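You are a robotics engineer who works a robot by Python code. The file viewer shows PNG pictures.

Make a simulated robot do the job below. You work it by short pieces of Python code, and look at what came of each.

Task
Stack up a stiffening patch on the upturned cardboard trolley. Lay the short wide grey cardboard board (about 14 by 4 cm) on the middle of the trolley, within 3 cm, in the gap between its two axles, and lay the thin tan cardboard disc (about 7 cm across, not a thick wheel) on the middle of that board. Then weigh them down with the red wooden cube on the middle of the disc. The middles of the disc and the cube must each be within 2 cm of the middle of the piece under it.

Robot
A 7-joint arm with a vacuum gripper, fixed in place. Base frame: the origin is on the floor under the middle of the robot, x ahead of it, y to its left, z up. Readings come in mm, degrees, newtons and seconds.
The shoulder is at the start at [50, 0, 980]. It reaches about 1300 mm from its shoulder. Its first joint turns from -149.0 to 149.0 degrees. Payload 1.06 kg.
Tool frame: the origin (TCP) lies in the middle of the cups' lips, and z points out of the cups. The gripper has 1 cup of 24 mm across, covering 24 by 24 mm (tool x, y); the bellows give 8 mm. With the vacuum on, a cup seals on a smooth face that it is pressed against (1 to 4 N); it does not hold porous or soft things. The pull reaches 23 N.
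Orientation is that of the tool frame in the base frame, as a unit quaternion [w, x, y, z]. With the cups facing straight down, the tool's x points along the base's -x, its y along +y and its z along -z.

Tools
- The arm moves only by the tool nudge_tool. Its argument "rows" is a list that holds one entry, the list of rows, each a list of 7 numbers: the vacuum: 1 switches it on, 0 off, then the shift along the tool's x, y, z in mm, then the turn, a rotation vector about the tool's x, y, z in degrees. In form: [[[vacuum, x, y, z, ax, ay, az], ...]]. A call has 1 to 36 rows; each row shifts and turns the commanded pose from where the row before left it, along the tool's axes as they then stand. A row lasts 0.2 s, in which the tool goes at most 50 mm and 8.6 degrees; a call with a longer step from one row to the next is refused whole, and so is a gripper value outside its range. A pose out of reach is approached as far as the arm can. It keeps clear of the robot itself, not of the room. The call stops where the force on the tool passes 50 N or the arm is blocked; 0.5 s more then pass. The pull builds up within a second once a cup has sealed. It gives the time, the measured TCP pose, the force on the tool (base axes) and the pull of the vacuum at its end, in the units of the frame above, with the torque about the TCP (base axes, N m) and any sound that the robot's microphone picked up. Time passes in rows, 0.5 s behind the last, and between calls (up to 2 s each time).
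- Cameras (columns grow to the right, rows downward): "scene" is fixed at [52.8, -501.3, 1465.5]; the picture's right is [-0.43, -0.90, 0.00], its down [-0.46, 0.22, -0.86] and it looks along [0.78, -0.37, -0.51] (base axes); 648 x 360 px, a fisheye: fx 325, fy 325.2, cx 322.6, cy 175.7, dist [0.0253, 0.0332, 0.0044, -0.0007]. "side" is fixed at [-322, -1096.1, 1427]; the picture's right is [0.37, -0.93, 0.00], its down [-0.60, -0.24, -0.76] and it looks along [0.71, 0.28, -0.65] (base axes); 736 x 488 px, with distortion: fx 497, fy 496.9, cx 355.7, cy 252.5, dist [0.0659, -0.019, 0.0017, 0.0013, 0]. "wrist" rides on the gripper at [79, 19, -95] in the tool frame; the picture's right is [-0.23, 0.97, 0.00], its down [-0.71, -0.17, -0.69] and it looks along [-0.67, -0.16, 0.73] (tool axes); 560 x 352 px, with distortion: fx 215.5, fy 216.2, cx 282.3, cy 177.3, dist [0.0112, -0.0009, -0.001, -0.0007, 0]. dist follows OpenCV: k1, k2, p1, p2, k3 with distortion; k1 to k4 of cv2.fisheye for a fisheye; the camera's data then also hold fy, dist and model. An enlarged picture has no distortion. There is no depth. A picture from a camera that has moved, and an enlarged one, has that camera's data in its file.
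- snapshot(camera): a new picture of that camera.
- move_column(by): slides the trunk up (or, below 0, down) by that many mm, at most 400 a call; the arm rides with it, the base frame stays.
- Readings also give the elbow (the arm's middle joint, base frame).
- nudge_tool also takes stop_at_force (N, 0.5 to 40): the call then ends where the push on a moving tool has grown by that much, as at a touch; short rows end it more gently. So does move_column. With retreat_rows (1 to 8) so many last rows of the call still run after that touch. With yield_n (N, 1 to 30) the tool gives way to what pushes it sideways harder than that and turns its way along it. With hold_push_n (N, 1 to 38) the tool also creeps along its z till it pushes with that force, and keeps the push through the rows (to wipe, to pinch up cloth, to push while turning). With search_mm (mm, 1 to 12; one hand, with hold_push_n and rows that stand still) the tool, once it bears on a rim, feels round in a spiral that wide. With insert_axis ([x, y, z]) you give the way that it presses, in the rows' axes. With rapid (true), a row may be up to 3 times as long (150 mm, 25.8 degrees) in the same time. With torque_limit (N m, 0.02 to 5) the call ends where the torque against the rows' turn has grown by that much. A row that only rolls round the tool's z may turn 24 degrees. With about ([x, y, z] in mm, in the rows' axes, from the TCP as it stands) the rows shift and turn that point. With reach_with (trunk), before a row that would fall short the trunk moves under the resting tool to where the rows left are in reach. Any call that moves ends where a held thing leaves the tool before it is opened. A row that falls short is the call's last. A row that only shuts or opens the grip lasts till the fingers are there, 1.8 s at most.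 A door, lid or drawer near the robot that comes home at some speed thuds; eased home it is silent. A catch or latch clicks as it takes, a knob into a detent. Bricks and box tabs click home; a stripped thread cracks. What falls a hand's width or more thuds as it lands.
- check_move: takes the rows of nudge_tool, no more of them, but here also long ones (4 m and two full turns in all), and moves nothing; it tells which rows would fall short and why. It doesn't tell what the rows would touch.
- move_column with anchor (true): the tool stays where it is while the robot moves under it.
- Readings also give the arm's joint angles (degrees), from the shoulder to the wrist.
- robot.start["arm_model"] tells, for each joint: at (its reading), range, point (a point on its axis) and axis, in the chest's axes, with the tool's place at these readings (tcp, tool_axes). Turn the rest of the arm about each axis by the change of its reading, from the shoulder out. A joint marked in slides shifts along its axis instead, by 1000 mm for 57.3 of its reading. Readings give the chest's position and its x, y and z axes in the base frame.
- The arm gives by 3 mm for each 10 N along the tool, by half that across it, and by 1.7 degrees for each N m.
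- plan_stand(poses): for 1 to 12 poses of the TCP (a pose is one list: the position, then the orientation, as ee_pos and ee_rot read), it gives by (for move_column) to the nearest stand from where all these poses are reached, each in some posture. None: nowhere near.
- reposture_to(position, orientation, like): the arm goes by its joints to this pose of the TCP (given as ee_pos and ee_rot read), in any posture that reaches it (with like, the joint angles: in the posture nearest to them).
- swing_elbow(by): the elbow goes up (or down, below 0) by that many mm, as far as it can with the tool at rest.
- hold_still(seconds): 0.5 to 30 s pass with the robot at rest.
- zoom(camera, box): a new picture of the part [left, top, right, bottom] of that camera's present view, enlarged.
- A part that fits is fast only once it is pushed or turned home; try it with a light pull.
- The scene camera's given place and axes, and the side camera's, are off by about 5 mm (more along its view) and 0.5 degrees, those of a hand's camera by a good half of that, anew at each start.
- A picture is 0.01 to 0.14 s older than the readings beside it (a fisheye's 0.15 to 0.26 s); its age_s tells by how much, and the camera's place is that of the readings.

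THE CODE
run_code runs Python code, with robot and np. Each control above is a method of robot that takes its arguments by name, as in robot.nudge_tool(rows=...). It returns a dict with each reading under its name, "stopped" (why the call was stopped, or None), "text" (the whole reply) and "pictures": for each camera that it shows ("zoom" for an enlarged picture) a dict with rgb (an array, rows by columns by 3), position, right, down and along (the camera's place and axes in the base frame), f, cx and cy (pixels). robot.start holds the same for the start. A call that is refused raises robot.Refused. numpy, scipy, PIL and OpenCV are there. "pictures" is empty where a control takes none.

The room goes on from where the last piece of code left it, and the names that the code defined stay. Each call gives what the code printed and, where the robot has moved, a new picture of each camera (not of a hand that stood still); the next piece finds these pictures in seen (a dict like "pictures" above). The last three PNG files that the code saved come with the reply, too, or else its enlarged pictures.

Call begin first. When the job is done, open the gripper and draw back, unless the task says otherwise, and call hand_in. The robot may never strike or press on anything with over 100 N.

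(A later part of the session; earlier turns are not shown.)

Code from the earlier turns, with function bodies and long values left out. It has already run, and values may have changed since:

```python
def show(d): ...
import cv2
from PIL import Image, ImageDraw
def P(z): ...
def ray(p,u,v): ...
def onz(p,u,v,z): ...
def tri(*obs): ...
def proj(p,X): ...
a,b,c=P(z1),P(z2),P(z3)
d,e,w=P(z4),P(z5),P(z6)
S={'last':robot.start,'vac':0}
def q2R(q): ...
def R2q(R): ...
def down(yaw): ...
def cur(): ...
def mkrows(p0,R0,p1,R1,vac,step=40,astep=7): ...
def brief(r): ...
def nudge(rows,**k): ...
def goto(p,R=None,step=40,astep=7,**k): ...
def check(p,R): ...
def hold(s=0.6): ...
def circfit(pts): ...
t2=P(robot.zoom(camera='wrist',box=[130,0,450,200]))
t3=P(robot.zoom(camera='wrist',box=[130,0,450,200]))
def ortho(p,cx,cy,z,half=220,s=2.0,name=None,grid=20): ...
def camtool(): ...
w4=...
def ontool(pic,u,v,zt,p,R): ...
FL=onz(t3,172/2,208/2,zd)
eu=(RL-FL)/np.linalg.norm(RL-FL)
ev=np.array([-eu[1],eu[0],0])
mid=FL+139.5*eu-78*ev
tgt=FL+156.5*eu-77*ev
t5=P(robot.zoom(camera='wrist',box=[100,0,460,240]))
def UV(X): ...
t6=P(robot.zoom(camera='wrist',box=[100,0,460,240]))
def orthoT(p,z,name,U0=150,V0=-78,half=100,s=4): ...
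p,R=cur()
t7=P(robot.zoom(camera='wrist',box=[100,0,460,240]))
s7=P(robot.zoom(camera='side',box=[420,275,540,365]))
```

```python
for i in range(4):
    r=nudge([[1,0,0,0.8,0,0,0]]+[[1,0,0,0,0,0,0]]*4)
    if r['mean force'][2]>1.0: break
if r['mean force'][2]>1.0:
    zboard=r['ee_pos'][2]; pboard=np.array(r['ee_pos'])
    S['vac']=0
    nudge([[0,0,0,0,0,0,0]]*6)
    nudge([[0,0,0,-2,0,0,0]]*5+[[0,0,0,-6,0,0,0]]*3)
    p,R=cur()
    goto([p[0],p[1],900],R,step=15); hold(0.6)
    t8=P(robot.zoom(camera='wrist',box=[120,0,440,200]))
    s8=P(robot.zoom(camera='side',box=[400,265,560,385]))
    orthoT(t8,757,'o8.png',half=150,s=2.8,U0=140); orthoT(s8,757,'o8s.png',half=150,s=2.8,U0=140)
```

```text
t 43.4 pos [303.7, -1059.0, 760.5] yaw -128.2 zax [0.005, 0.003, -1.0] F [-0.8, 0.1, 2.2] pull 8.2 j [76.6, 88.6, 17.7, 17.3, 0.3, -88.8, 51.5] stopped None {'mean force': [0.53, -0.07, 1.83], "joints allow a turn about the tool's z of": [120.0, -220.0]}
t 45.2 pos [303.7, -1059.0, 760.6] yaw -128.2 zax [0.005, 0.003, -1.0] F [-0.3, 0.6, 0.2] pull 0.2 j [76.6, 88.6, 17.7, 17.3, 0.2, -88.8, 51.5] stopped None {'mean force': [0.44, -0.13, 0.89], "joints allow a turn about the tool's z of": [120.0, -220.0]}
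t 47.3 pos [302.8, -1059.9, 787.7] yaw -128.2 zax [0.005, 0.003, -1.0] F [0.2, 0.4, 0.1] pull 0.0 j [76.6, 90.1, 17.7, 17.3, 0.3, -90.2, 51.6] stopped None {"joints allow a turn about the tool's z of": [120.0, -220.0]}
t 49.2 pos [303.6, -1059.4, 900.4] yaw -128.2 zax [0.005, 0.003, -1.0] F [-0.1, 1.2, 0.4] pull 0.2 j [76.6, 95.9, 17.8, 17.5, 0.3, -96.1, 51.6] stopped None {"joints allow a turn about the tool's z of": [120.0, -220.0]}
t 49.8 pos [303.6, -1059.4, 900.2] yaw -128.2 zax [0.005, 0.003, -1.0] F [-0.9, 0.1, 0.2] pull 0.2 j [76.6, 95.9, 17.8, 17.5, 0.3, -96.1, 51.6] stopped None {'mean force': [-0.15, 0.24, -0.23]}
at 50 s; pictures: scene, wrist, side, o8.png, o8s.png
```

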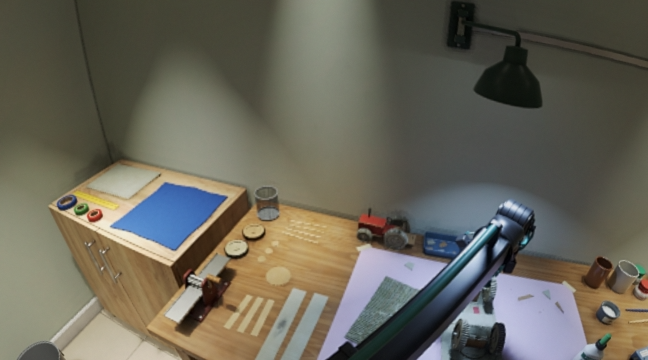

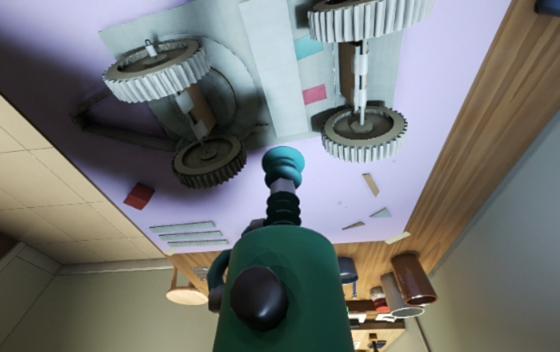

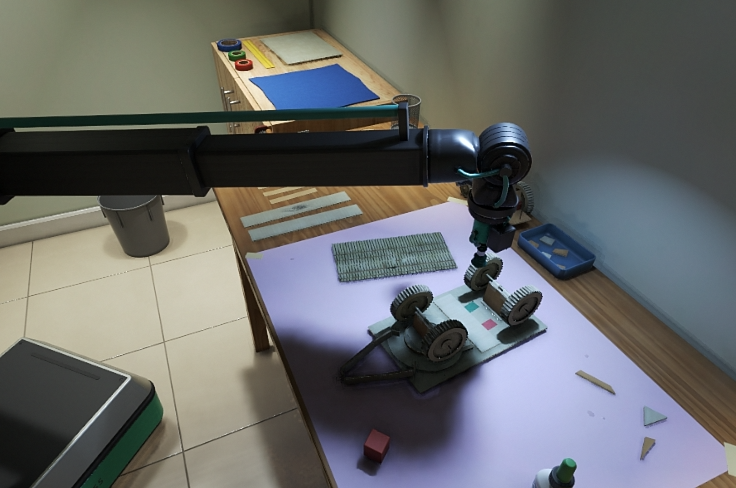

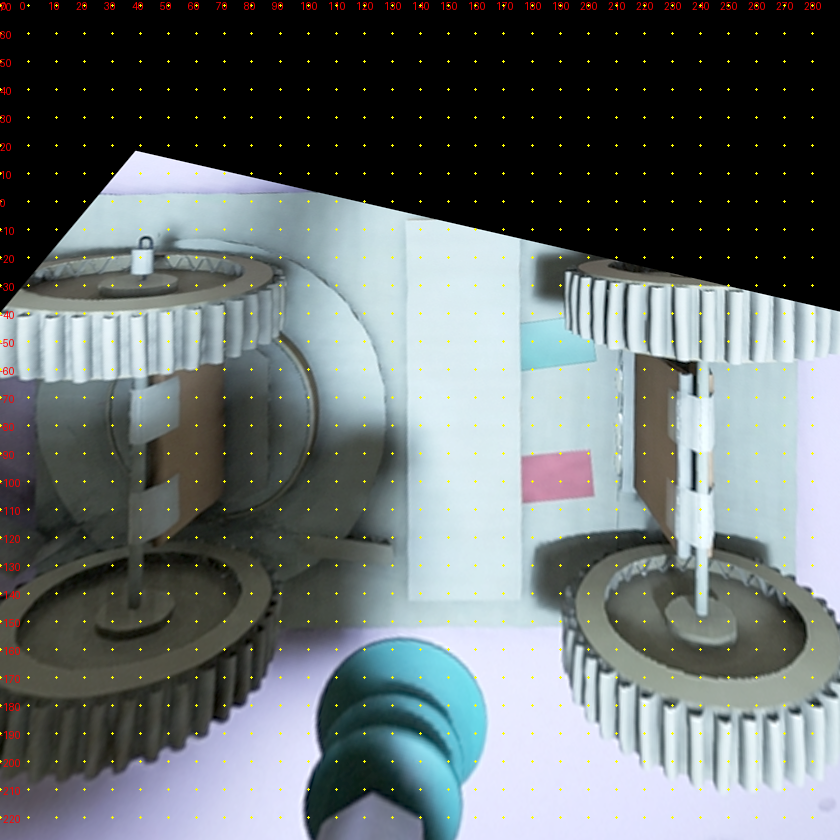

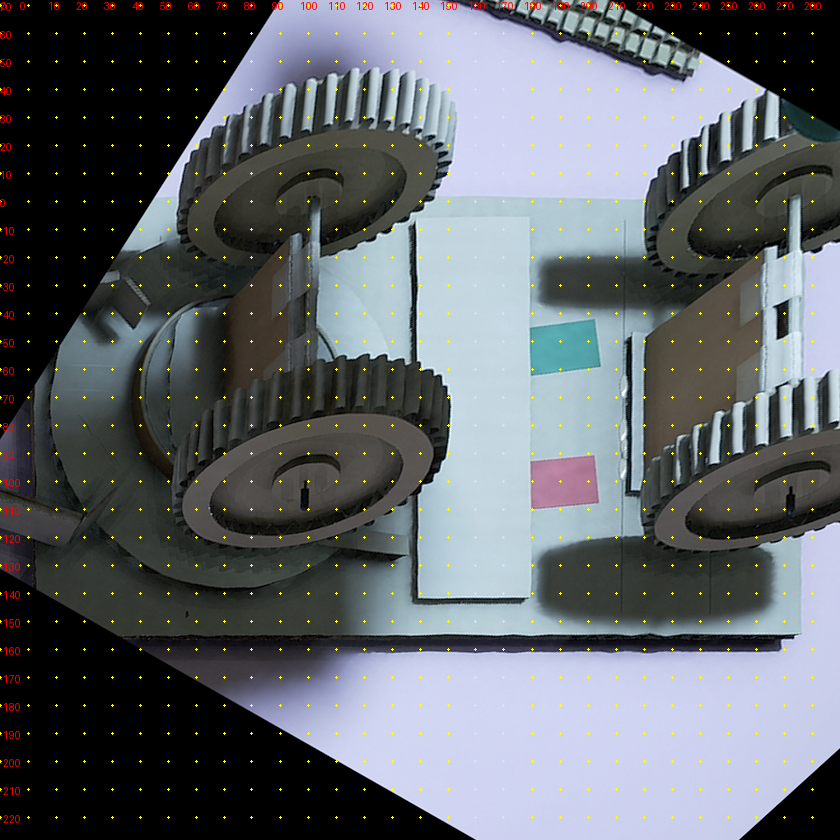

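```python
print('pen cup',onz(b,564,75,743),'crank',tri((b,160,98),(w,240,118)))
goto([600,-760,920],down(-110),step=35)
goto([683,-670,900],down(-100),step=25)
goto([683,-670,790],down(-100),step=15); hold(0.6)
w5=P(robot.zoom(camera='wrist',box=[170,20,400,200]))
ortho(w5,683,-670,747,half=70,s=5,name='od.png',grid=10)
```

```text
pen cup [1001.56 -730.69  743.  ] crank (array([ 625.73, -505.71,  855.73]), [2.0, 2.0])
t 52.9 pos [600.0, -759.8, 919.3] yaw -110.1 zax [-0.003, -0.002, -1.0] F [0.1, 0.0, -0.4] pull 0.1 j [54.1, 98.0, 13.6, 13.2, -0.3, -98.1, 56.0] stopped None {"joints allow a turn about the tool's z of": [110.0, -220.0]}
t 54.2 pos [684.0, -670.1, 899.8] yaw -99.9 zax [-0.004, 0.002, -1.0] F [-0.2, -1.0, 0.4] pull 0.1 j [46.6, 96.9, 13.0, 12.7, -0.1, -97.2, 53.4] stopped None {"joints allow a turn about the tool's z of": [110.0, -220.0]}
t 56.3 pos [682.1, -671.6, 790.5] yaw -100.0 zax [0.004, -0.002, -1.0] F [-0.3, -0.3, -0.2] pull 0.0 j [46.7, 90.2, 12.8, 12.5, 0.1, -90.0, 53.3] stopped None {"joints allow a turn about the tool's z of": [110.0, -220.0]}
t 56.9 pos [682.1, -671.7, 790.4] yaw -100.0 zax [0.004, -0.002, -1.0] F [-0.6, -0.8, 0.0] pull 0.0 j [46.7, 90.2, 12.8, 12.5, 0.1, -90.0, 53.3] stopped None {'mean force': [0.24, -0.18, 0.12]}
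at 57 s; pictures: scene, wrist, side, od.png
```

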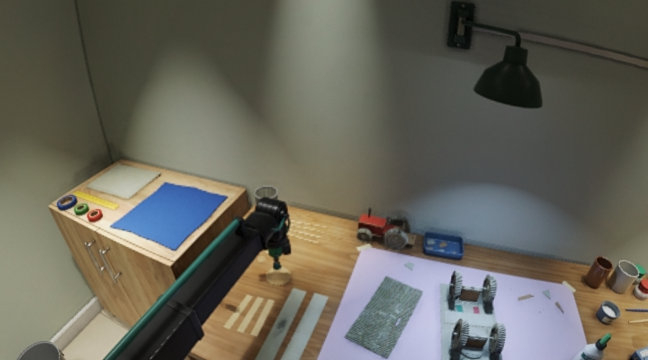

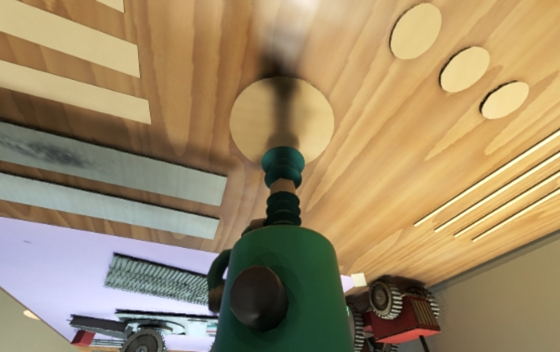

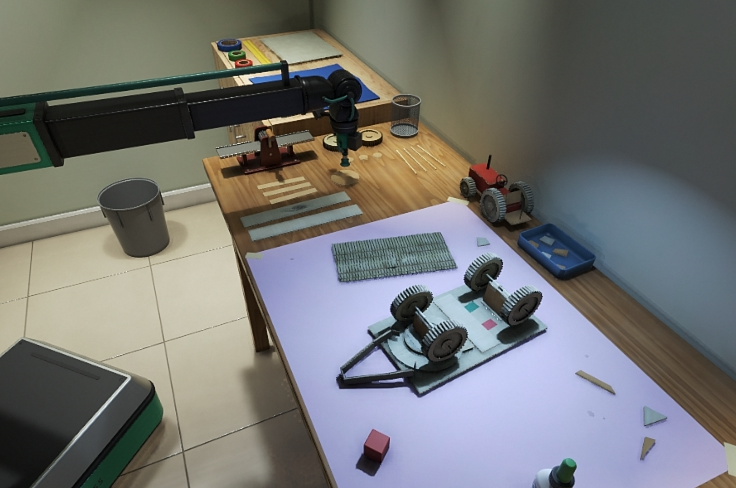

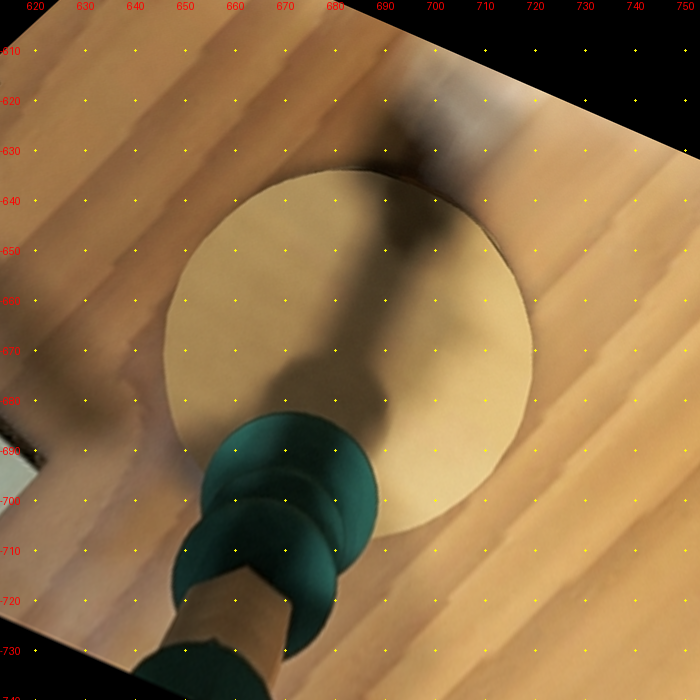

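```python
def touch(vac,target=1.5,n=20,fs=2.5):
    r=nudge([[vac,0,0,1.2,0,0,0]]*n,stop_at_force=fs)
    r=hold(0.6)
    for i in range(6):
        if r['mean force'][2]>=target: return True
        r=nudge([[vac,0,0,0.6,0,0,0]]+[[vac,0,0,0,0,0,0]]*4)
    return r['mean force'][2]>=target
goto([682.7,-670.3,762],down(-100),step=8); hold(0.6)
if touch(0):
    S['vac']=1
    r=nudge([[1,0,0,0.5,0,0,0]]+[[1,0,0,0,0,0,0]]*5)
    if r['pull']>5:
        nudge([[1,0,0,-4,0,0,0]]*5+[[1,0,0,-12,0,0,0]]*4)
        hold(0.6)
        w6=P(robot.zoom(camera='wrist',box=[180,80,390,240]))
        robot.zoom(camera='side',box=[290,110,410,210])
```

```text
t 58.0 pos [684.1, -669.0, 762.7] yaw -100.0 zax [0.004, -0.002, -1.0] F [-0.6, -0.6, 0.2] pull 0.1 j [46.5, 88.5, 12.8, 12.4, 0.1, -88.3, 53.4] stopped None {"joints allow a turn about the tool's z of": [110.0, -220.0]}
t 58.6 pos [684.1, -669.0, 762.7] yaw -100.0 zax [-0.007, 0.005, -1.0] F [-0.2, 0.0, 0.5] pull 0.1 j [46.5, 88.5, 12.8, 12.5, -0.1, -88.7, 53.5] stopped None {'mean force': [0.24, -0.23, 0.08]}
t 61.7 pos [682.7, -667.4, 750.8] yaw -100.0 zax [-0.007, 0.005, -1.0] F [-0.2, -0.8, 2.4] pull 0.0 j [46.5, 87.7, 12.8, 12.5, -0.1, -88.0, 53.5] stopped stopped in row 13: the force on the tool changed by as much as was asked; the commanded pose now lies on the row's line, as far along as the tool got {"joints allow a turn about the tool's z of": [110.0, -220.0], 'stopped in row 13': "the force on the tool changed by as much as was asked; the commanded pose now lies on the row's line, as far along as the tool got"}
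t 62.3 pos [682.6, -667.4, 750.8] yaw -100.0 zax [-0.007, 0.005, -1.0] F [-0.1, -0.6, 2.0] pull 0.0 j [46.5, 87.7, 12.8, 12.5, -0.1, -88.0, 53.5] stopped None {'mean force': [0.25, 0.08, 2.17]}
t 64.1 pos [682.6, -667.4, 750.5] yaw -100.0 zax [-0.007, 0.005, -1.0] F [-0.7, 0.0, 2.0] pull 8.0 j [46.5, 87.7, 12.8, 12.5, -0.1, -88.0, 53.5] stopped None {'mean force': [0.57, 0.03, 2.07], "joints allow a turn about the tool's z of": [110.0, -220.0]}
t 66.3 pos [683.1, -669.0, 816.8] yaw -100.0 zax [-0.007, 0.005, -1.0] F [-0.1, 0.1, 0.1] pull 7.8 j [46.5, 91.9, 12.8, 12.5, 0.0, -92.2, 53.5] stopped None {"joints allow a turn about the tool's z of": [110.0, -220.0]}
t 66.9 pos [683.2, -669.0, 816.3] yaw -100.0 zax [-0.007, 0.005, -1.0] F [-0.7, -0.5, 0.8] pull 8.1 j [46.5, 91.8, 12.8, 12.5, -0.1, -92.1, 53.5] stopped None {'mean force': [-0.05, -0.1, -0.26]}
at 67 s; pictures: scene, wrist, side, 120_zoom.png, 121_zoom.png
```

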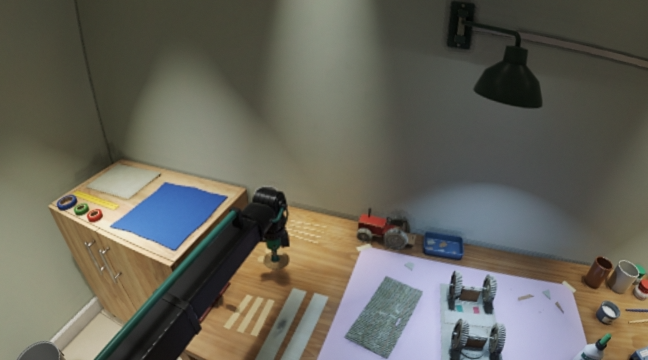

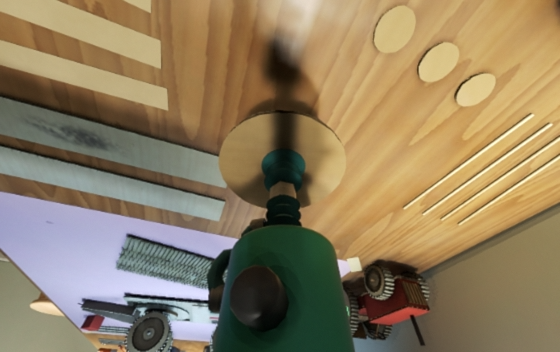

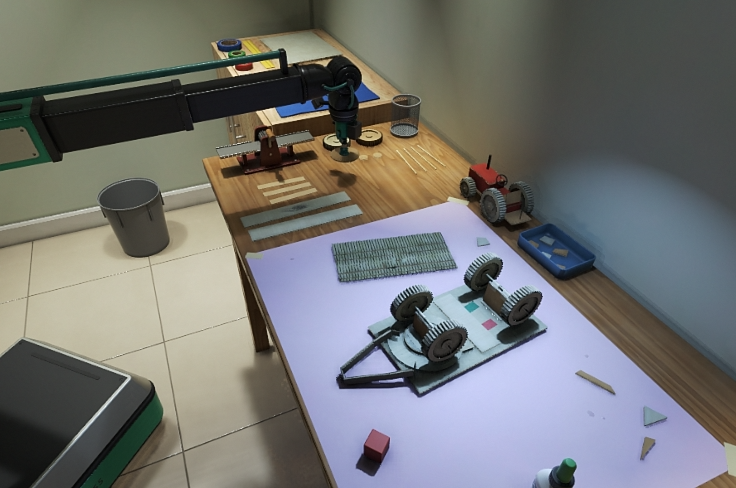

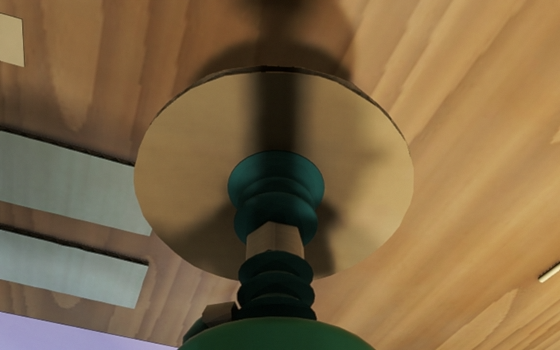

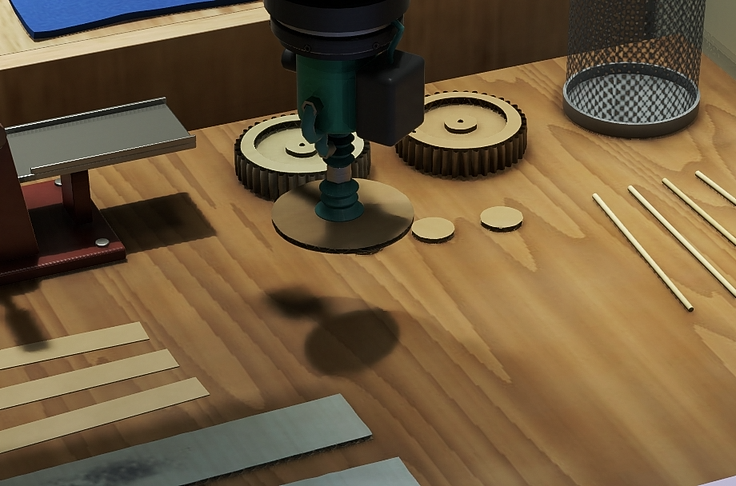

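```python
p,R=cur()
dr=[(275,71),(205,82),(150,124),(134,176),(153,232),(200,266),(350,267),(395,230),(414,178),(398,125),(345,84)]
cr=[(276,150),(245,159),(228,187),(325,188),(308,159)]
cd=circfit([ontool(w6,u,v,2,p,R) for u,v in dr]);cc=circfit([ontool(w6,u,v,2,p,R) for u,v in cr]);print(cd,cc)
cb=circfit([ontool(w4,u,v,2,p,R) for u,v in [(284,207),(284,207)]]) if False else None
off=np.r_[cd[0]-cc[0],0];print('disc offset from cup (tool)',off)
Rp=down(-128.3)
bcen=pboard+Rp.apply([-0.5,-1.8,0]); print('board centre',bcen,UV(bcen))
T=bcen-Rp.apply(off);print(T)
goto([670,-690,915],down(-105),step=30)
goto([T[0],T[1],900],Rp,step=30); hold(0.6)
goto([T[0],T[1],860],Rp,step=15); hold(0.6)
goto([T[0],T[1],780],Rp,step=5,stop_at_force=3); hold(0.6)
t9=P(robot.zoom(camera='wrist',box=[100,0,460,240]))
robot.zoom(camera='side',box=[400,250,560,380])
```

```text
(array([-0.15,  0.9 ]), np.float64(36.73821059285605), np.float64(0.6152780810443659)) (array([2.36, 2.13]), np.float64(12.751023117002859), np.float64(0.04322561619027532))
disc offset from cup (tool) [-2.52 -1.24  0.  ]
board centre [  301.98 -1058.28   760.5 ] [155.1 -76.6 760.5]
[  304.51 -1057.07   760.5 ]
t 68.1 pos [670.9, -691.4, 915.8] yaw -105.1 zax [0.004, -0.002, -1.0] F [0.0, -0.2, 0.0] pull 8.0 j [48.1, 97.9, 13.2, 12.9, 0.2, -97.7, 57.0] stopped None {"joints allow a turn about the tool's z of": [110.0, -230.0]}
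t 72.1 pos [302.9, -1054.1, 900.2] yaw -128.3 zax [0.003, -0.001, -1.0] F [0.3, 0.5, -0.1] pull 8.5 j [76.5, 95.9, 17.6, 17.3, 0.2, -95.7, 51.9] stopped None {"joints allow a turn about the tool's z of": [120.0, -220.0]}
t 72.7 pos [302.7, -1054.5, 899.8] yaw -128.3 zax [0.003, -0.001, -1.0] F [0.2, 0.1, 0.0] pull 7.8 j [76.5, 95.9, 17.6, 17.3, 0.2, -95.7, 51.9] stopped None {'mean force': [-0.03, 0.08, -0.17]}
t 73.8 pos [304.4, -1057.5, 859.4] yaw -128.3 zax [0.003, -0.001, -1.0] F [0.3, 0.5, 0.8] pull 7.9 j [76.5, 93.8, 17.6, 17.3, 0.2, -93.5, 51.9] stopped None {"joints allow a turn about the tool's z of": [120.0, -220.0]}
t 74.4 pos [304.5, -1057.4, 859.4] yaw -128.3 zax [0.003, -0.001, -1.0] F [0.1, 0.8, -0.2] pull 8.3 j [76.5, 93.8, 17.6, 17.3, 0.2, -93.6, 51.9] stopped None {'mean force': [0.07, -0.1, -0.04]}
t 78.0 pos [305.0, -1057.3, 778.5] yaw -128.4 zax [-0.003, 0.001, -1.0] F [-0.4, 0.1, -0.1] pull 7.5 j [76.4, 89.6, 17.5, 17.3, -0.2, -89.6, 51.9] stopped None {"joints allow a turn about the tool's z of": [120.0, -220.0]}
t 78.6 pos [304.9, -1057.2, 778.8] yaw -128.4 zax [-0.004, 0.003, -1.0] F [0.5, 0.0, 0.8] pull 8.1 j [76.4, 89.6, 17.5, 17.3, -0.2, -89.6, 51.9] stopped None {'mean force': [0.13, 0.28, 0.06]}
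at 79 s; pictures: scene, wrist, side, 130_zoom.png, 131_zoom.png
```

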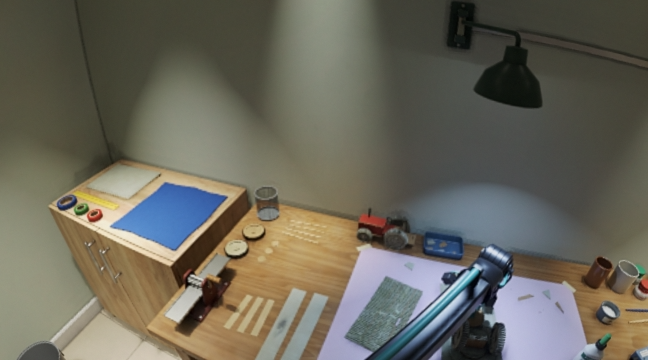

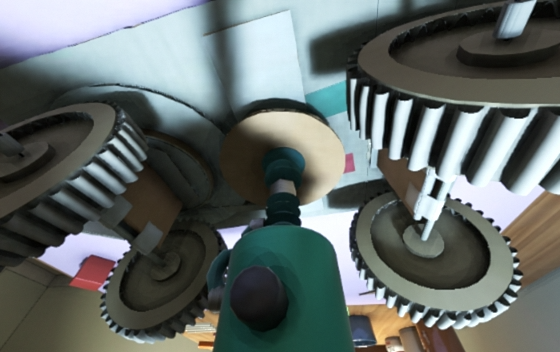

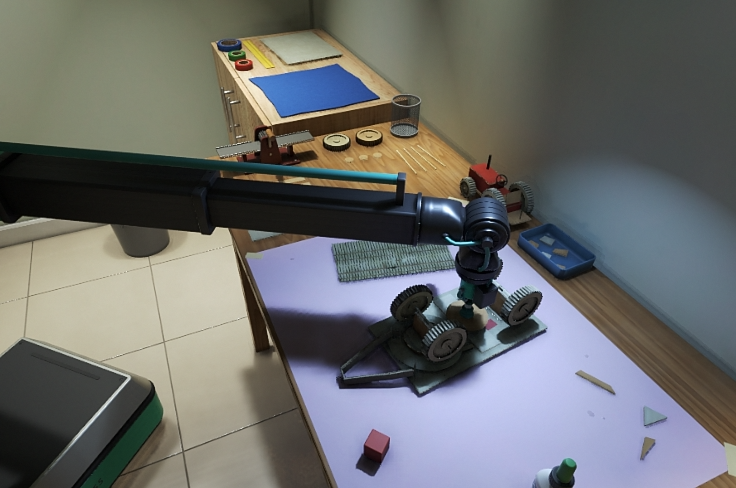

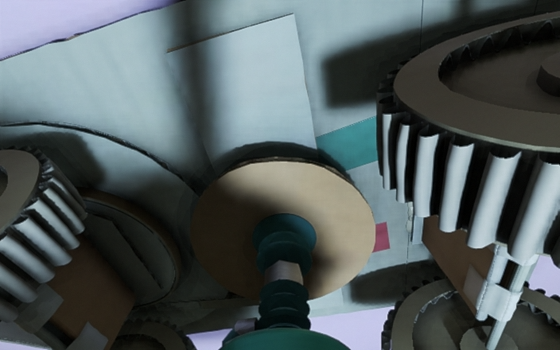

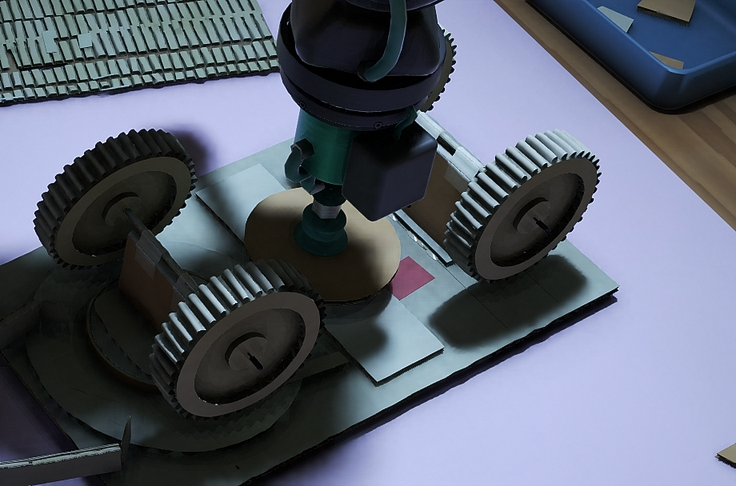

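```python
ok=touch(1,target=1.2,fs=2.2)
print(ok)
t10=P(robot.zoom(camera='wrist',box=[100,0,460,240]))
orthoT(t10,759,'o10.png')
s10=P(robot.zoom(camera='side',box=[420,275,540,365]))
Image.fromarray((255*(s10['rgb']/255.)**0.7).astype(np.uint8)).save('s10.png')
```

```text
t 82.0 pos [303.4, -1057.5, 765.6] yaw -128.4 zax [-0.004, 0.003, -1.0] F [-0.7, -0.7, 1.4] pull 7.5 j [76.5, 88.8, 17.5, 17.3, -0.2, -88.9, 51.9] stopped stopped in row 14: the force on the tool changed by as much as was asked; the commanded pose now lies on the row's line, as far along as the tool got {"joints allow a turn about the tool's z of": [120.0, -220.0], 'stopped in row 14': "the force on the tool changed by as much as was asked; the commanded pose now lies on the row's line, as far along as the tool got"}
t 82.5 pos [303.4, -1057.5, 765.6] yaw -128.4 zax [-0.004, 0.003, -1.0] F [0.5, 0.1, 0.1] pull 8.0 j [76.5, 88.8, 17.5, 17.3, -0.2, -88.9, 51.9] stopped None {'mean force': [-0.25, -0.01, 1.03]}
t 83.6 pos [303.4, -1057.5, 765.5] yaw -128.4 zax [-0.004, 0.003, -1.0] F [-1.0, 0.0, 0.5] pull 8.0 j [76.5, 88.8, 17.5, 17.3, -0.2, -88.9, 51.9] stopped None {'mean force': [0.31, -0.03, 1.18], "joints allow a turn about the tool's z of": [120.0, -220.0]}
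t 84.7 pos [303.4, -1057.5, 765.1] yaw -128.4 zax [-0.004, 0.003, -1.0] F [0.3, 0.8, 2.2] pull 7.8 j [76.5, 88.8, 17.6, 17.3, -0.2, -89.0, 51.9] stopped None {'mean force': [0.13, 0.06, 1.83], "joints allow a turn about the tool's z of": [120.0, -220.0]}
True
at 85 s; pictures: scene, wrist, side, o10.png, s10.png
```

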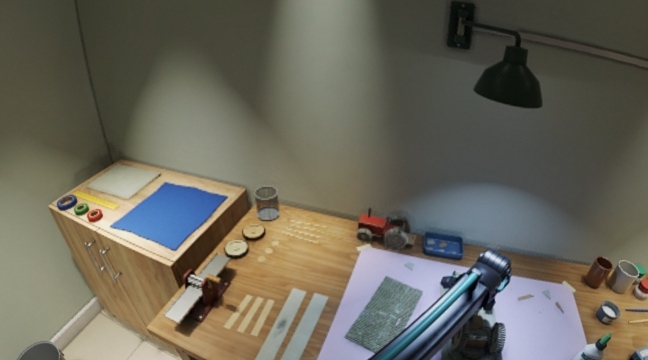

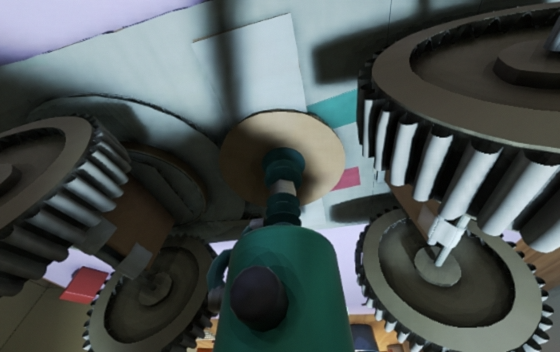

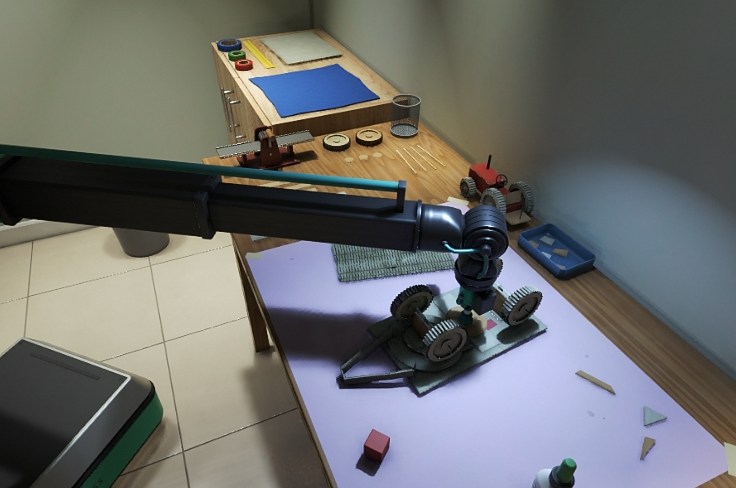

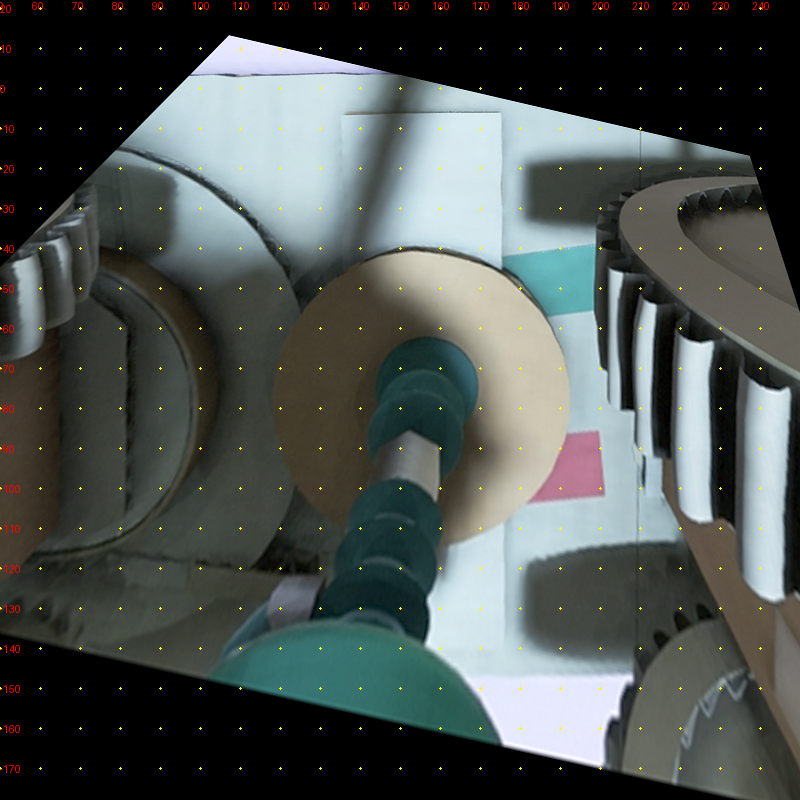

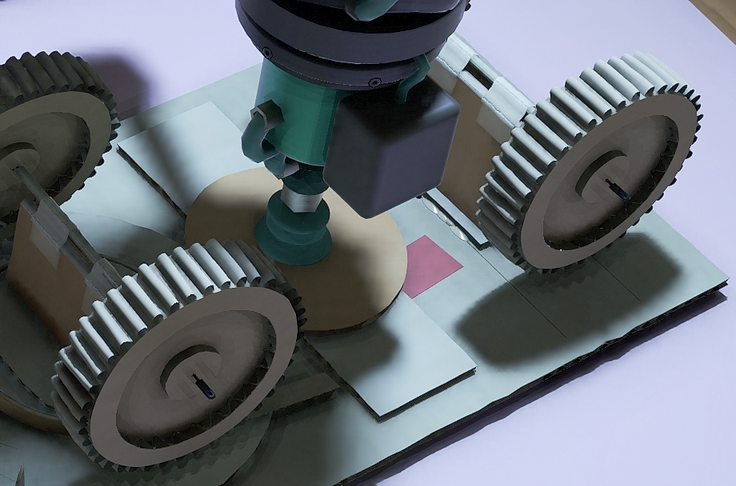

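```python
pdisc=np.array(S['last']['ee_pos'])
S['vac']=0
nudge([[0,0,0,0,0,0,0]]*6)
nudge([[0,0,0,-2,0,0,0]]*5+[[0,0,0,-6,0,0,0]]*4); hold(0.6)
t11=P(robot.zoom(camera='wrist',box=[170,40,400,200]))
Image.fromarray((255*(t11['rgb']/255.)**0.7).astype(np.uint8)).resize((1120,700),Image.BICUBIC).save('t11.png')
p,R=cur()
goto([p[0],p[1],905],R,step=15); hold(0.6)
t12=P(robot.zoom(camera='wrist',box=[120,0,440,200]))
orthoT(t12,759,'o12.png')
s12=P(robot.zoom(camera='side',box=[420,280,540,360]))
Image.fromarray((255*(s12['rgb']/255.)**0.7).astype(np.uint8)).save('s12.png')
```

```text
t 86.6 pos [303.9, -1057.4, 764.2] yaw -128.4 zax [-0.006, 0.004, -1.0] F [0.5, 0.7, 1.6] pull 0.0 j [76.5, 88.8, 17.6, 17.3, -0.2, -88.9, 51.9] stopped None {'mean force': [0.25, -0.14, 1.18], "joints allow a turn about the tool's z of": [120.0, -220.0]}
t 88.7 pos [304.0, -1056.8, 797.7] yaw -128.4 zax [-0.005, 0.002, -1.0] F [0.8, 0.0, 0.0] pull 0.2 j [76.4, 90.6, 17.5, 17.3, -0.2, -90.7, 52.0] stopped None {"joints allow a turn about the tool's z of": [120.0, -220.0]}
t 89.3 pos [304.0, -1056.9, 797.6] yaw -128.4 zax [-0.005, 0.002, -1.0] F [-0.6, 0.2, 0.0] pull 0.0 j [76.4, 90.6, 17.5, 17.3, -0.2, -90.7, 52.0] stopped None {'mean force': [-0.13, 0.04, -0.17]}
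t 91.3 pos [304.6, -1056.8, 905.4] yaw -128.4 zax [-0.005, 0.002, -1.0] F [-0.4, -0.3, 0.2] pull 0.1 j [76.4, 96.2, 17.7, 17.5, -0.2, -96.4, 51.9] stopped None {"joints allow a turn about the tool's z of": [120.0, -220.0]}
t 91.9 pos [304.8, -1056.9, 905.4] yaw -128.4 zax [-0.005, 0.002, -1.0] F [-0.4, 0.7, -0.1] pull 0.0 j [76.4, 96.2, 17.7, 17.5, -0.2, -96.4, 52.0] stopped None {'mean force': [0.18, -0.07, 0.04]}
at 92 s; pictures: scene, wrist, side, t11.png, o12.png, s12.png
```

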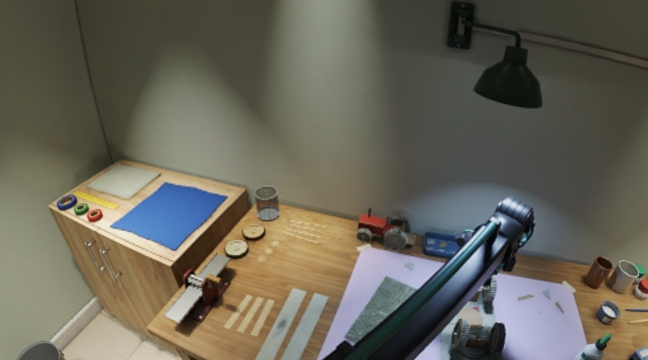

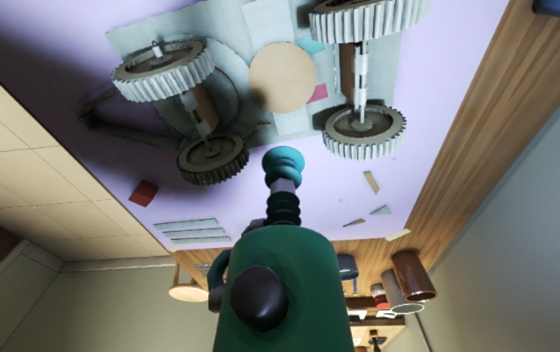

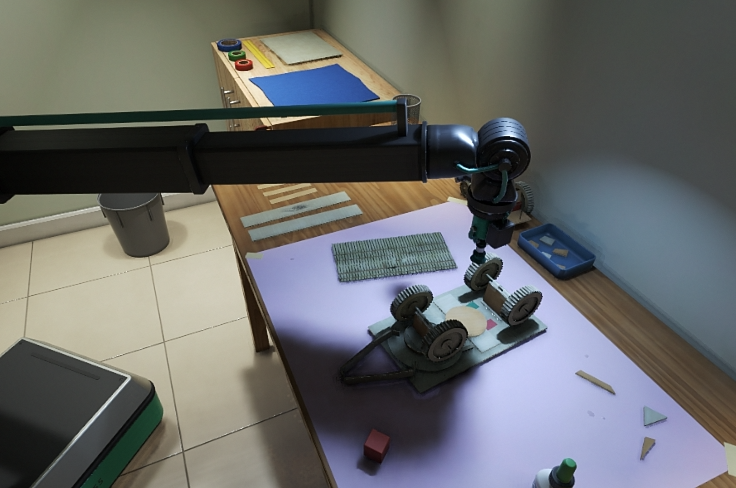

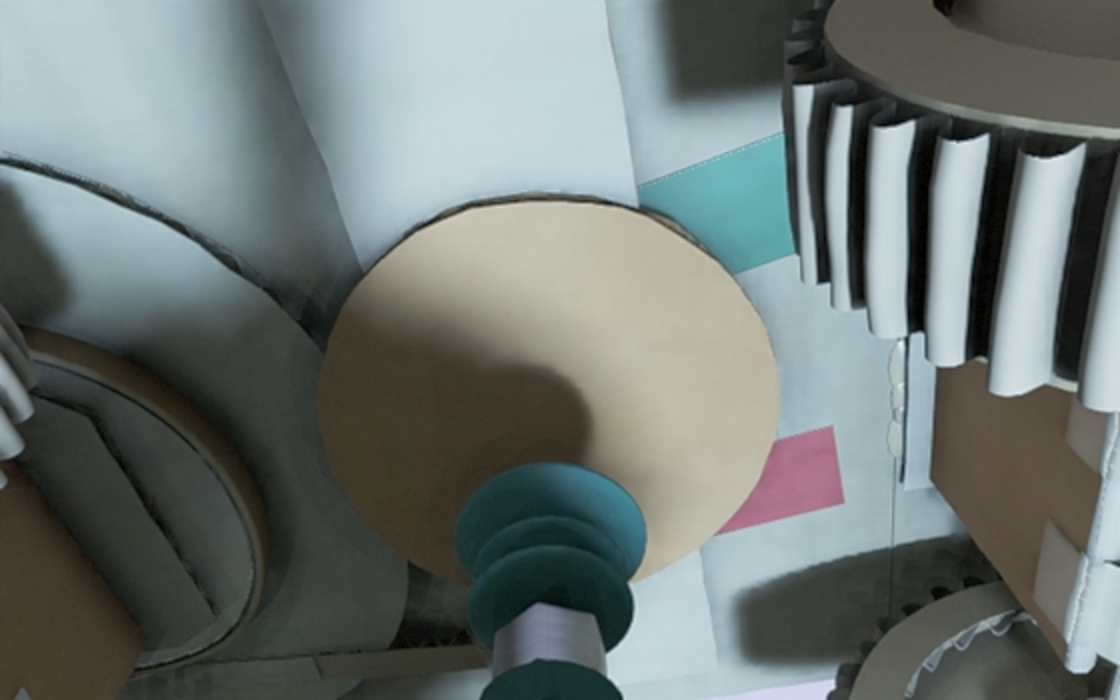

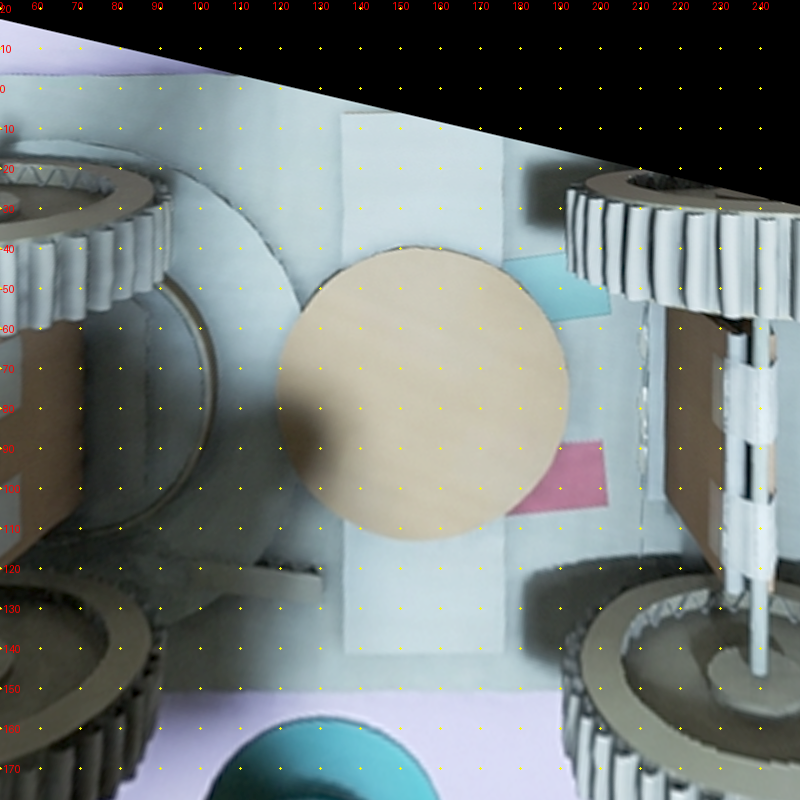

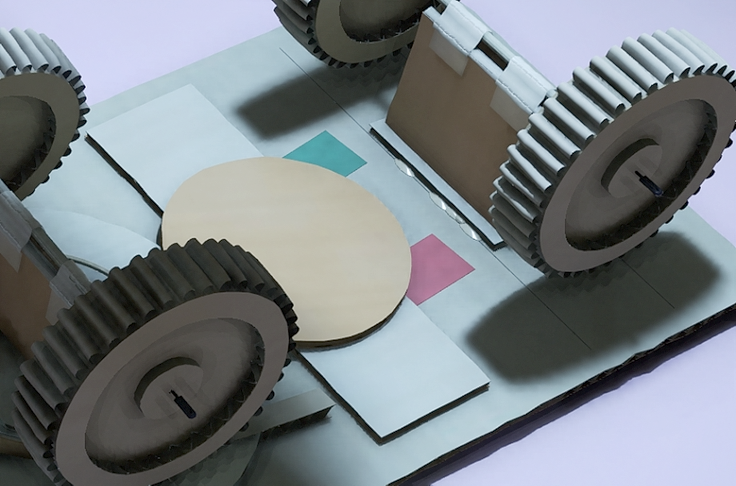

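```python
goto([22,-991,905],down(-110),step=30)
goto([22,-991,830],down(-110),step=15); hold(0.6)
c1=P(robot.zoom(camera='wrist',box=[200,40,370,180]))
Image.fromarray((255*(c1['rgb']/255.)**0.6).astype(np.uint8)).resize((1120,700),Image.BICUBIC).save('c1.png')
print(c1['rgb'].shape)
```

```text
t 94.3 pos [21.3, -991.4, 904.4] yaw -110.0 zax [0.01, -0.003, -1.0] F [2.0, 0.4, -0.4] pull 0.0 j [91.8, 96.7, 15.0, 14.7, 0.5, -96.6, 18.2] stopped None {"joints allow a turn about the tool's z of": [150.0, -190.0]}
t 95.7 pos [21.3, -990.5, 827.8] yaw -110.1 zax [0.0, 0.003, -1.0] F [-0.4, 0.1, -1.1] pull 0.0 j [91.6, 92.4, 14.8, 14.5, -0.1, -92.5, 18.4] stopped None {"joints allow a turn about the tool's z of": [150.0, -190.0]}
t 96.3 pos [21.3, -990.6, 828.0] yaw -110.1 zax [0.0, 0.003, -1.0] F [-0.5, -0.2, -0.4] pull 0.0 j [91.6, 92.4, 14.8, 14.5, -0.1, -92.5, 18.4] stopped None {'mean force': [0.02, 0.02, -0.35]}
(350, 560, 3)
at 96 s; pictures: scene, wrist, side, c1.png
```

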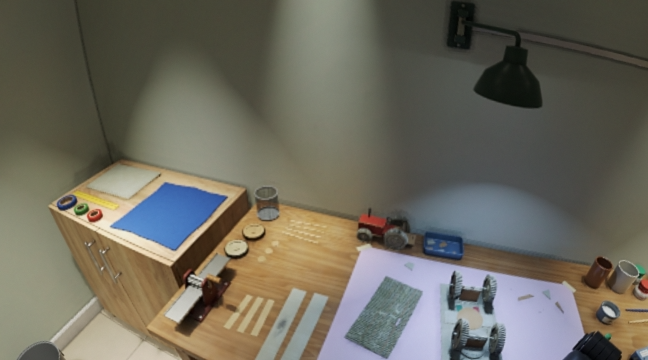

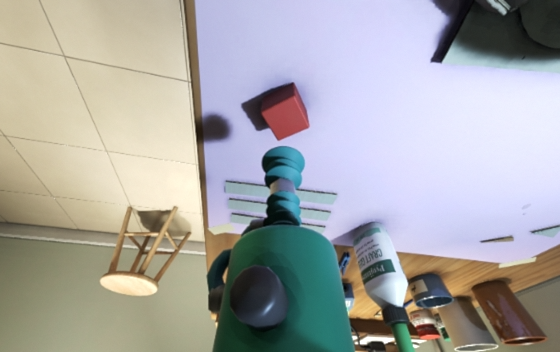

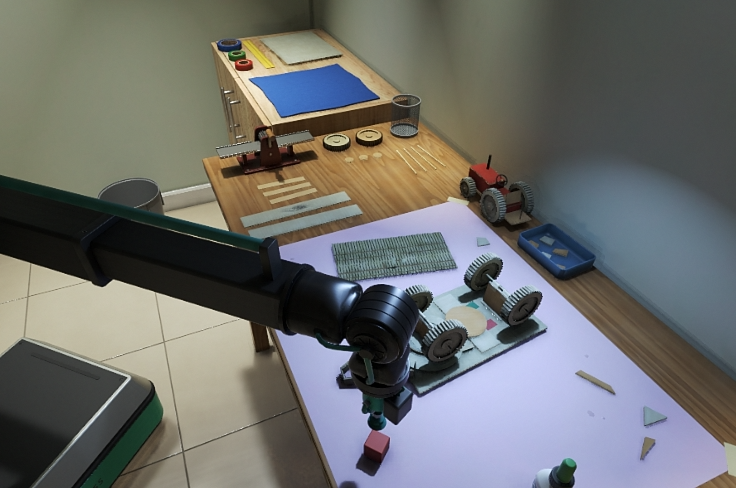

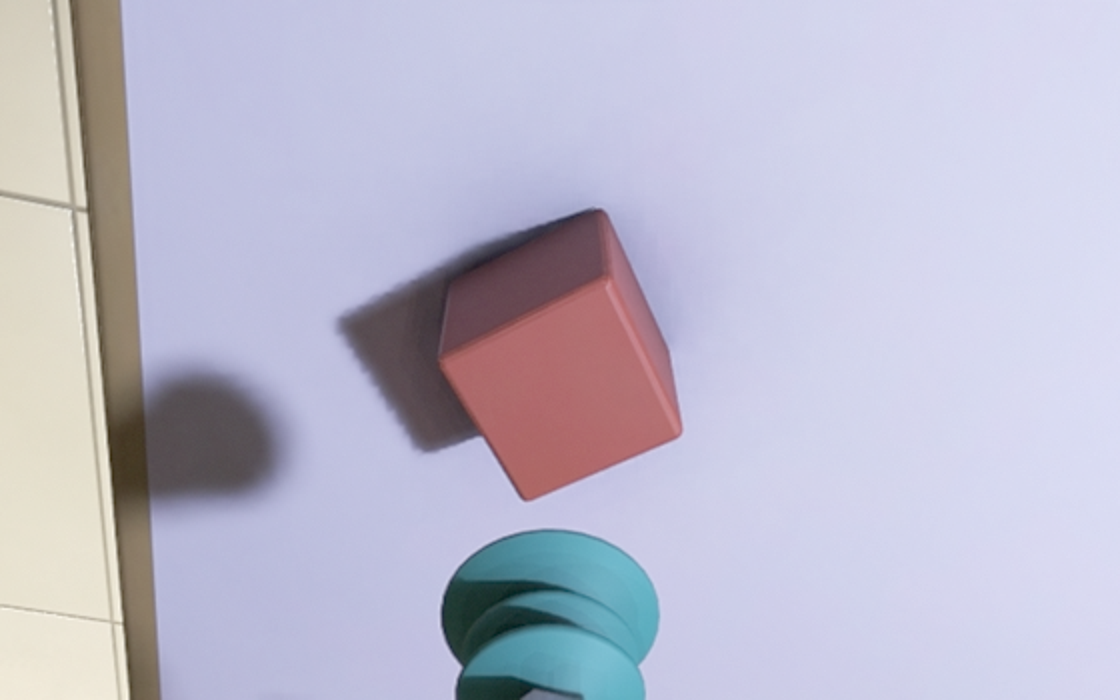

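```python
cc_=[(439,359),(610,277),(684,434),(526,503)]
for z in (770,773,776):
    C=np.array([onz(c1,u/2,v/2,z) for u,v in cc_]);print(z,C.mean(0),[round(float(np.linalg.norm(C[i]-C[(i+1)%4])),1) for i in range(4)],np.degrees(np.arctan2(*((C[0]+C[1]-C[2]-C[3])[[1,0]]))),C[:2,:2].ravel())
for z in (741,744,747): print(z,onz(c1,449/2,284/2,z),onz(c1,603/2,208/2,z))
print(tri((c1,565/2,394/2),(e,326,258)))
C=np.array([onz(c1,u/2,v/2,774) for u,v in cc_]).mean(0)
goto([C[0],C[1],797],down(-110),step=6); hold(0.6)
c2=P(robot.zoom(camera='wrist',box=[220,95,350,205]))
Image.fromarray((255*(c2['rgb']/255.)**0.6).astype(np.uint8)).resize((1120,700),Image.BICUBIC).save('c2.png')
s13=P(robot.zoom(camera='side',box=[320,390,440,470]))
```

```text
770 [  25.14 -991.79  770.  ] [28.0, 28.0, 28.1, 28.4] 83.05676657362392 [  12.97 -976.03   40.73 -979.53]
773 [  26.   -990.42  773.  ] [27.4, 27.5, 27.6, 27.9] 83.0567665736239 [  14.06 -974.97   41.28 -978.4 ]
776 [  26.85 -989.05  776.  ] [26.9, 26.9, 27.0, 27.3] 83.05676657362392 [  15.15 -973.91   41.82 -977.27]
741 [  12.09 -976.4   741.  ] [  40.39 -980.16  741.  ]
744 [  13.02 -975.5   744.  ] [  40.85 -979.2   744.  ]
747 [  13.96 -974.61  747.  ] [  41.32 -978.25  747.  ]
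(array([  26.6 , -990.34,  772.84]), [0.4, 0.4])
t 97.8 pos [25.8, -988.4, 796.5] yaw -110.1 zax [0.0, 0.003, -1.0] F [0.5, -0.1, -0.3] pull 0.1 j [91.4, 90.6, 14.7, 14.5, -0.1, -90.7, 18.6] stopped None {"joints allow a turn about the tool's z of": [150.0, -190.0]}
t 98.4 pos [25.7, -988.4, 796.8] yaw -110.1 zax [0.0, 0.003, -1.0] F [-0.1, 0.6, 0.0] pull 0.0 j [91.4, 90.6, 14.7, 14.5, -0.1, -90.7, 18.6] stopped None {'mean force': [0.27, 0.18, 0.11]}
at 98 s; pictures: scene, wrist, side, c2.png
```

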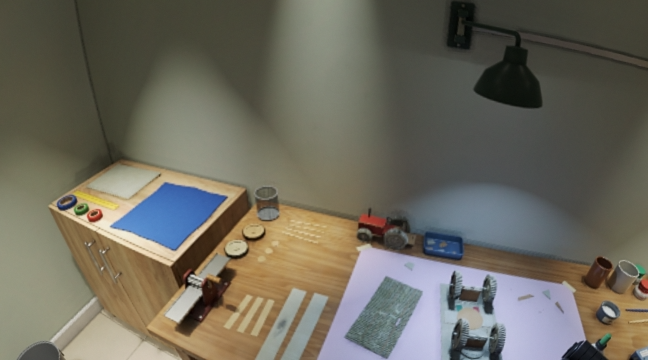

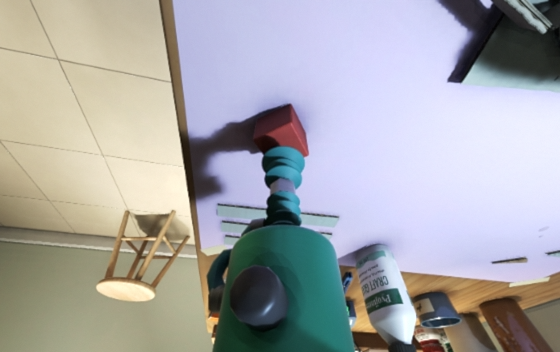

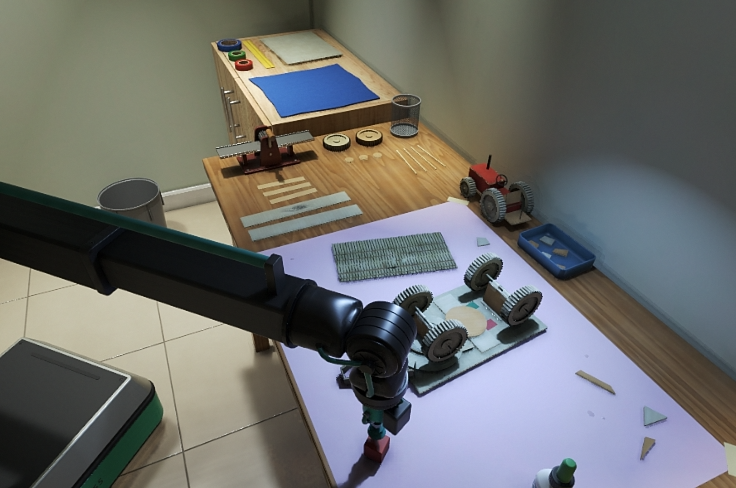

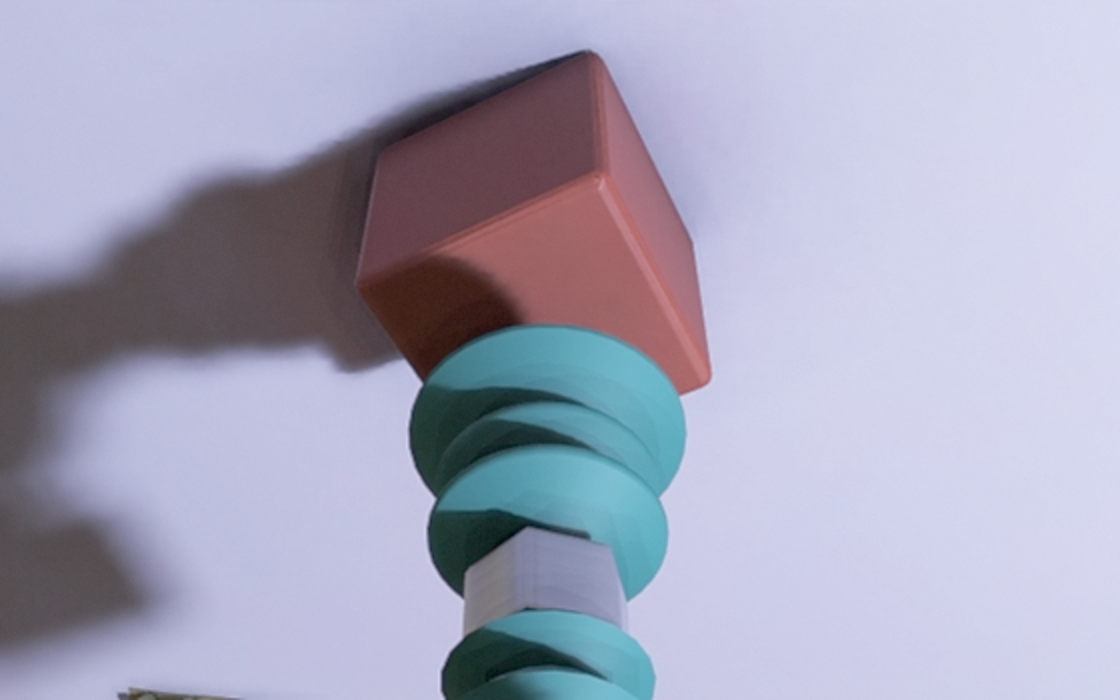

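```python
def cubefit(pic,pts,z):
    C=np.array([onz(pic,u/2,v/2,z) for u,v in pts]); return (C[0]+C[2])/2,np.linalg.norm(C[0]-C[1]),np.linalg.norm(C[1]-C[2])
for z in (770,772,774): print('cube',z,cubefit(c2,[(355,283),(603,172),(714,381)],z))
print(tri((c1,610/2,277/2),(c2,603/2,172/2)),tri((c1,439/2,359/2),(c2,355/2,283/2)))
lip=[(548,324),(480,338),(430,375),(409,432),(420,478),(620,342),(668,380),(686,432),(676,478)]
for z in (789,791,793,795,797): print('cup',z,circfit([onz(c2,u/2,v/2,z) for u,v in lip]))
print(cur()[0],c2['position'])
Image.fromarray((255*(s13['rgb']/255.)**0.6).astype(np.uint8)).save('s13.png')
```

```text
cube 770 (array([  24.56, -991.44,  770.  ]), np.float64(28.23804000489043), np.float64(28.423071721374363))
cube 772 (array([  25.35, -990.27,  772.  ]), np.float64(27.770522786266422), np.float64(27.952491063735657))
cube 774 (array([  26.14, -989.09,  774.  ]), np.float64(27.303005567642405), np.float64(27.48191040609717))
(array([  40.36, -979.47,  769.55]), [0.4, 0.4]) (array([  13.62, -974.84,  772.45]), [0.4, 0.4])
cup 789 (array([  25.74, -991.05]), np.float64(13.352791306934865), np.float64(0.15632671374016383))
cup 791 (array([  26.65, -989.67]), np.float64(13.090457489495028), np.float64(0.1532554620140587))
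cup 793 (array([  27.56, -988.28]), np.float64(12.828123672045109), np.float64(0.15018421029010476))
cup 795 (array([  28.47, -986.89]), np.float64(12.56578985464006), np.float64(0.14711295854010942))
cup 797 (array([  29.38, -985.5 ]), np.float64(12.303456037221254), np.float64(0.14404170678034234))
[  25.7 -988.4  796.8] [  72.1 -920.4  890.8]
at 98 s; pictures: s13.png
```

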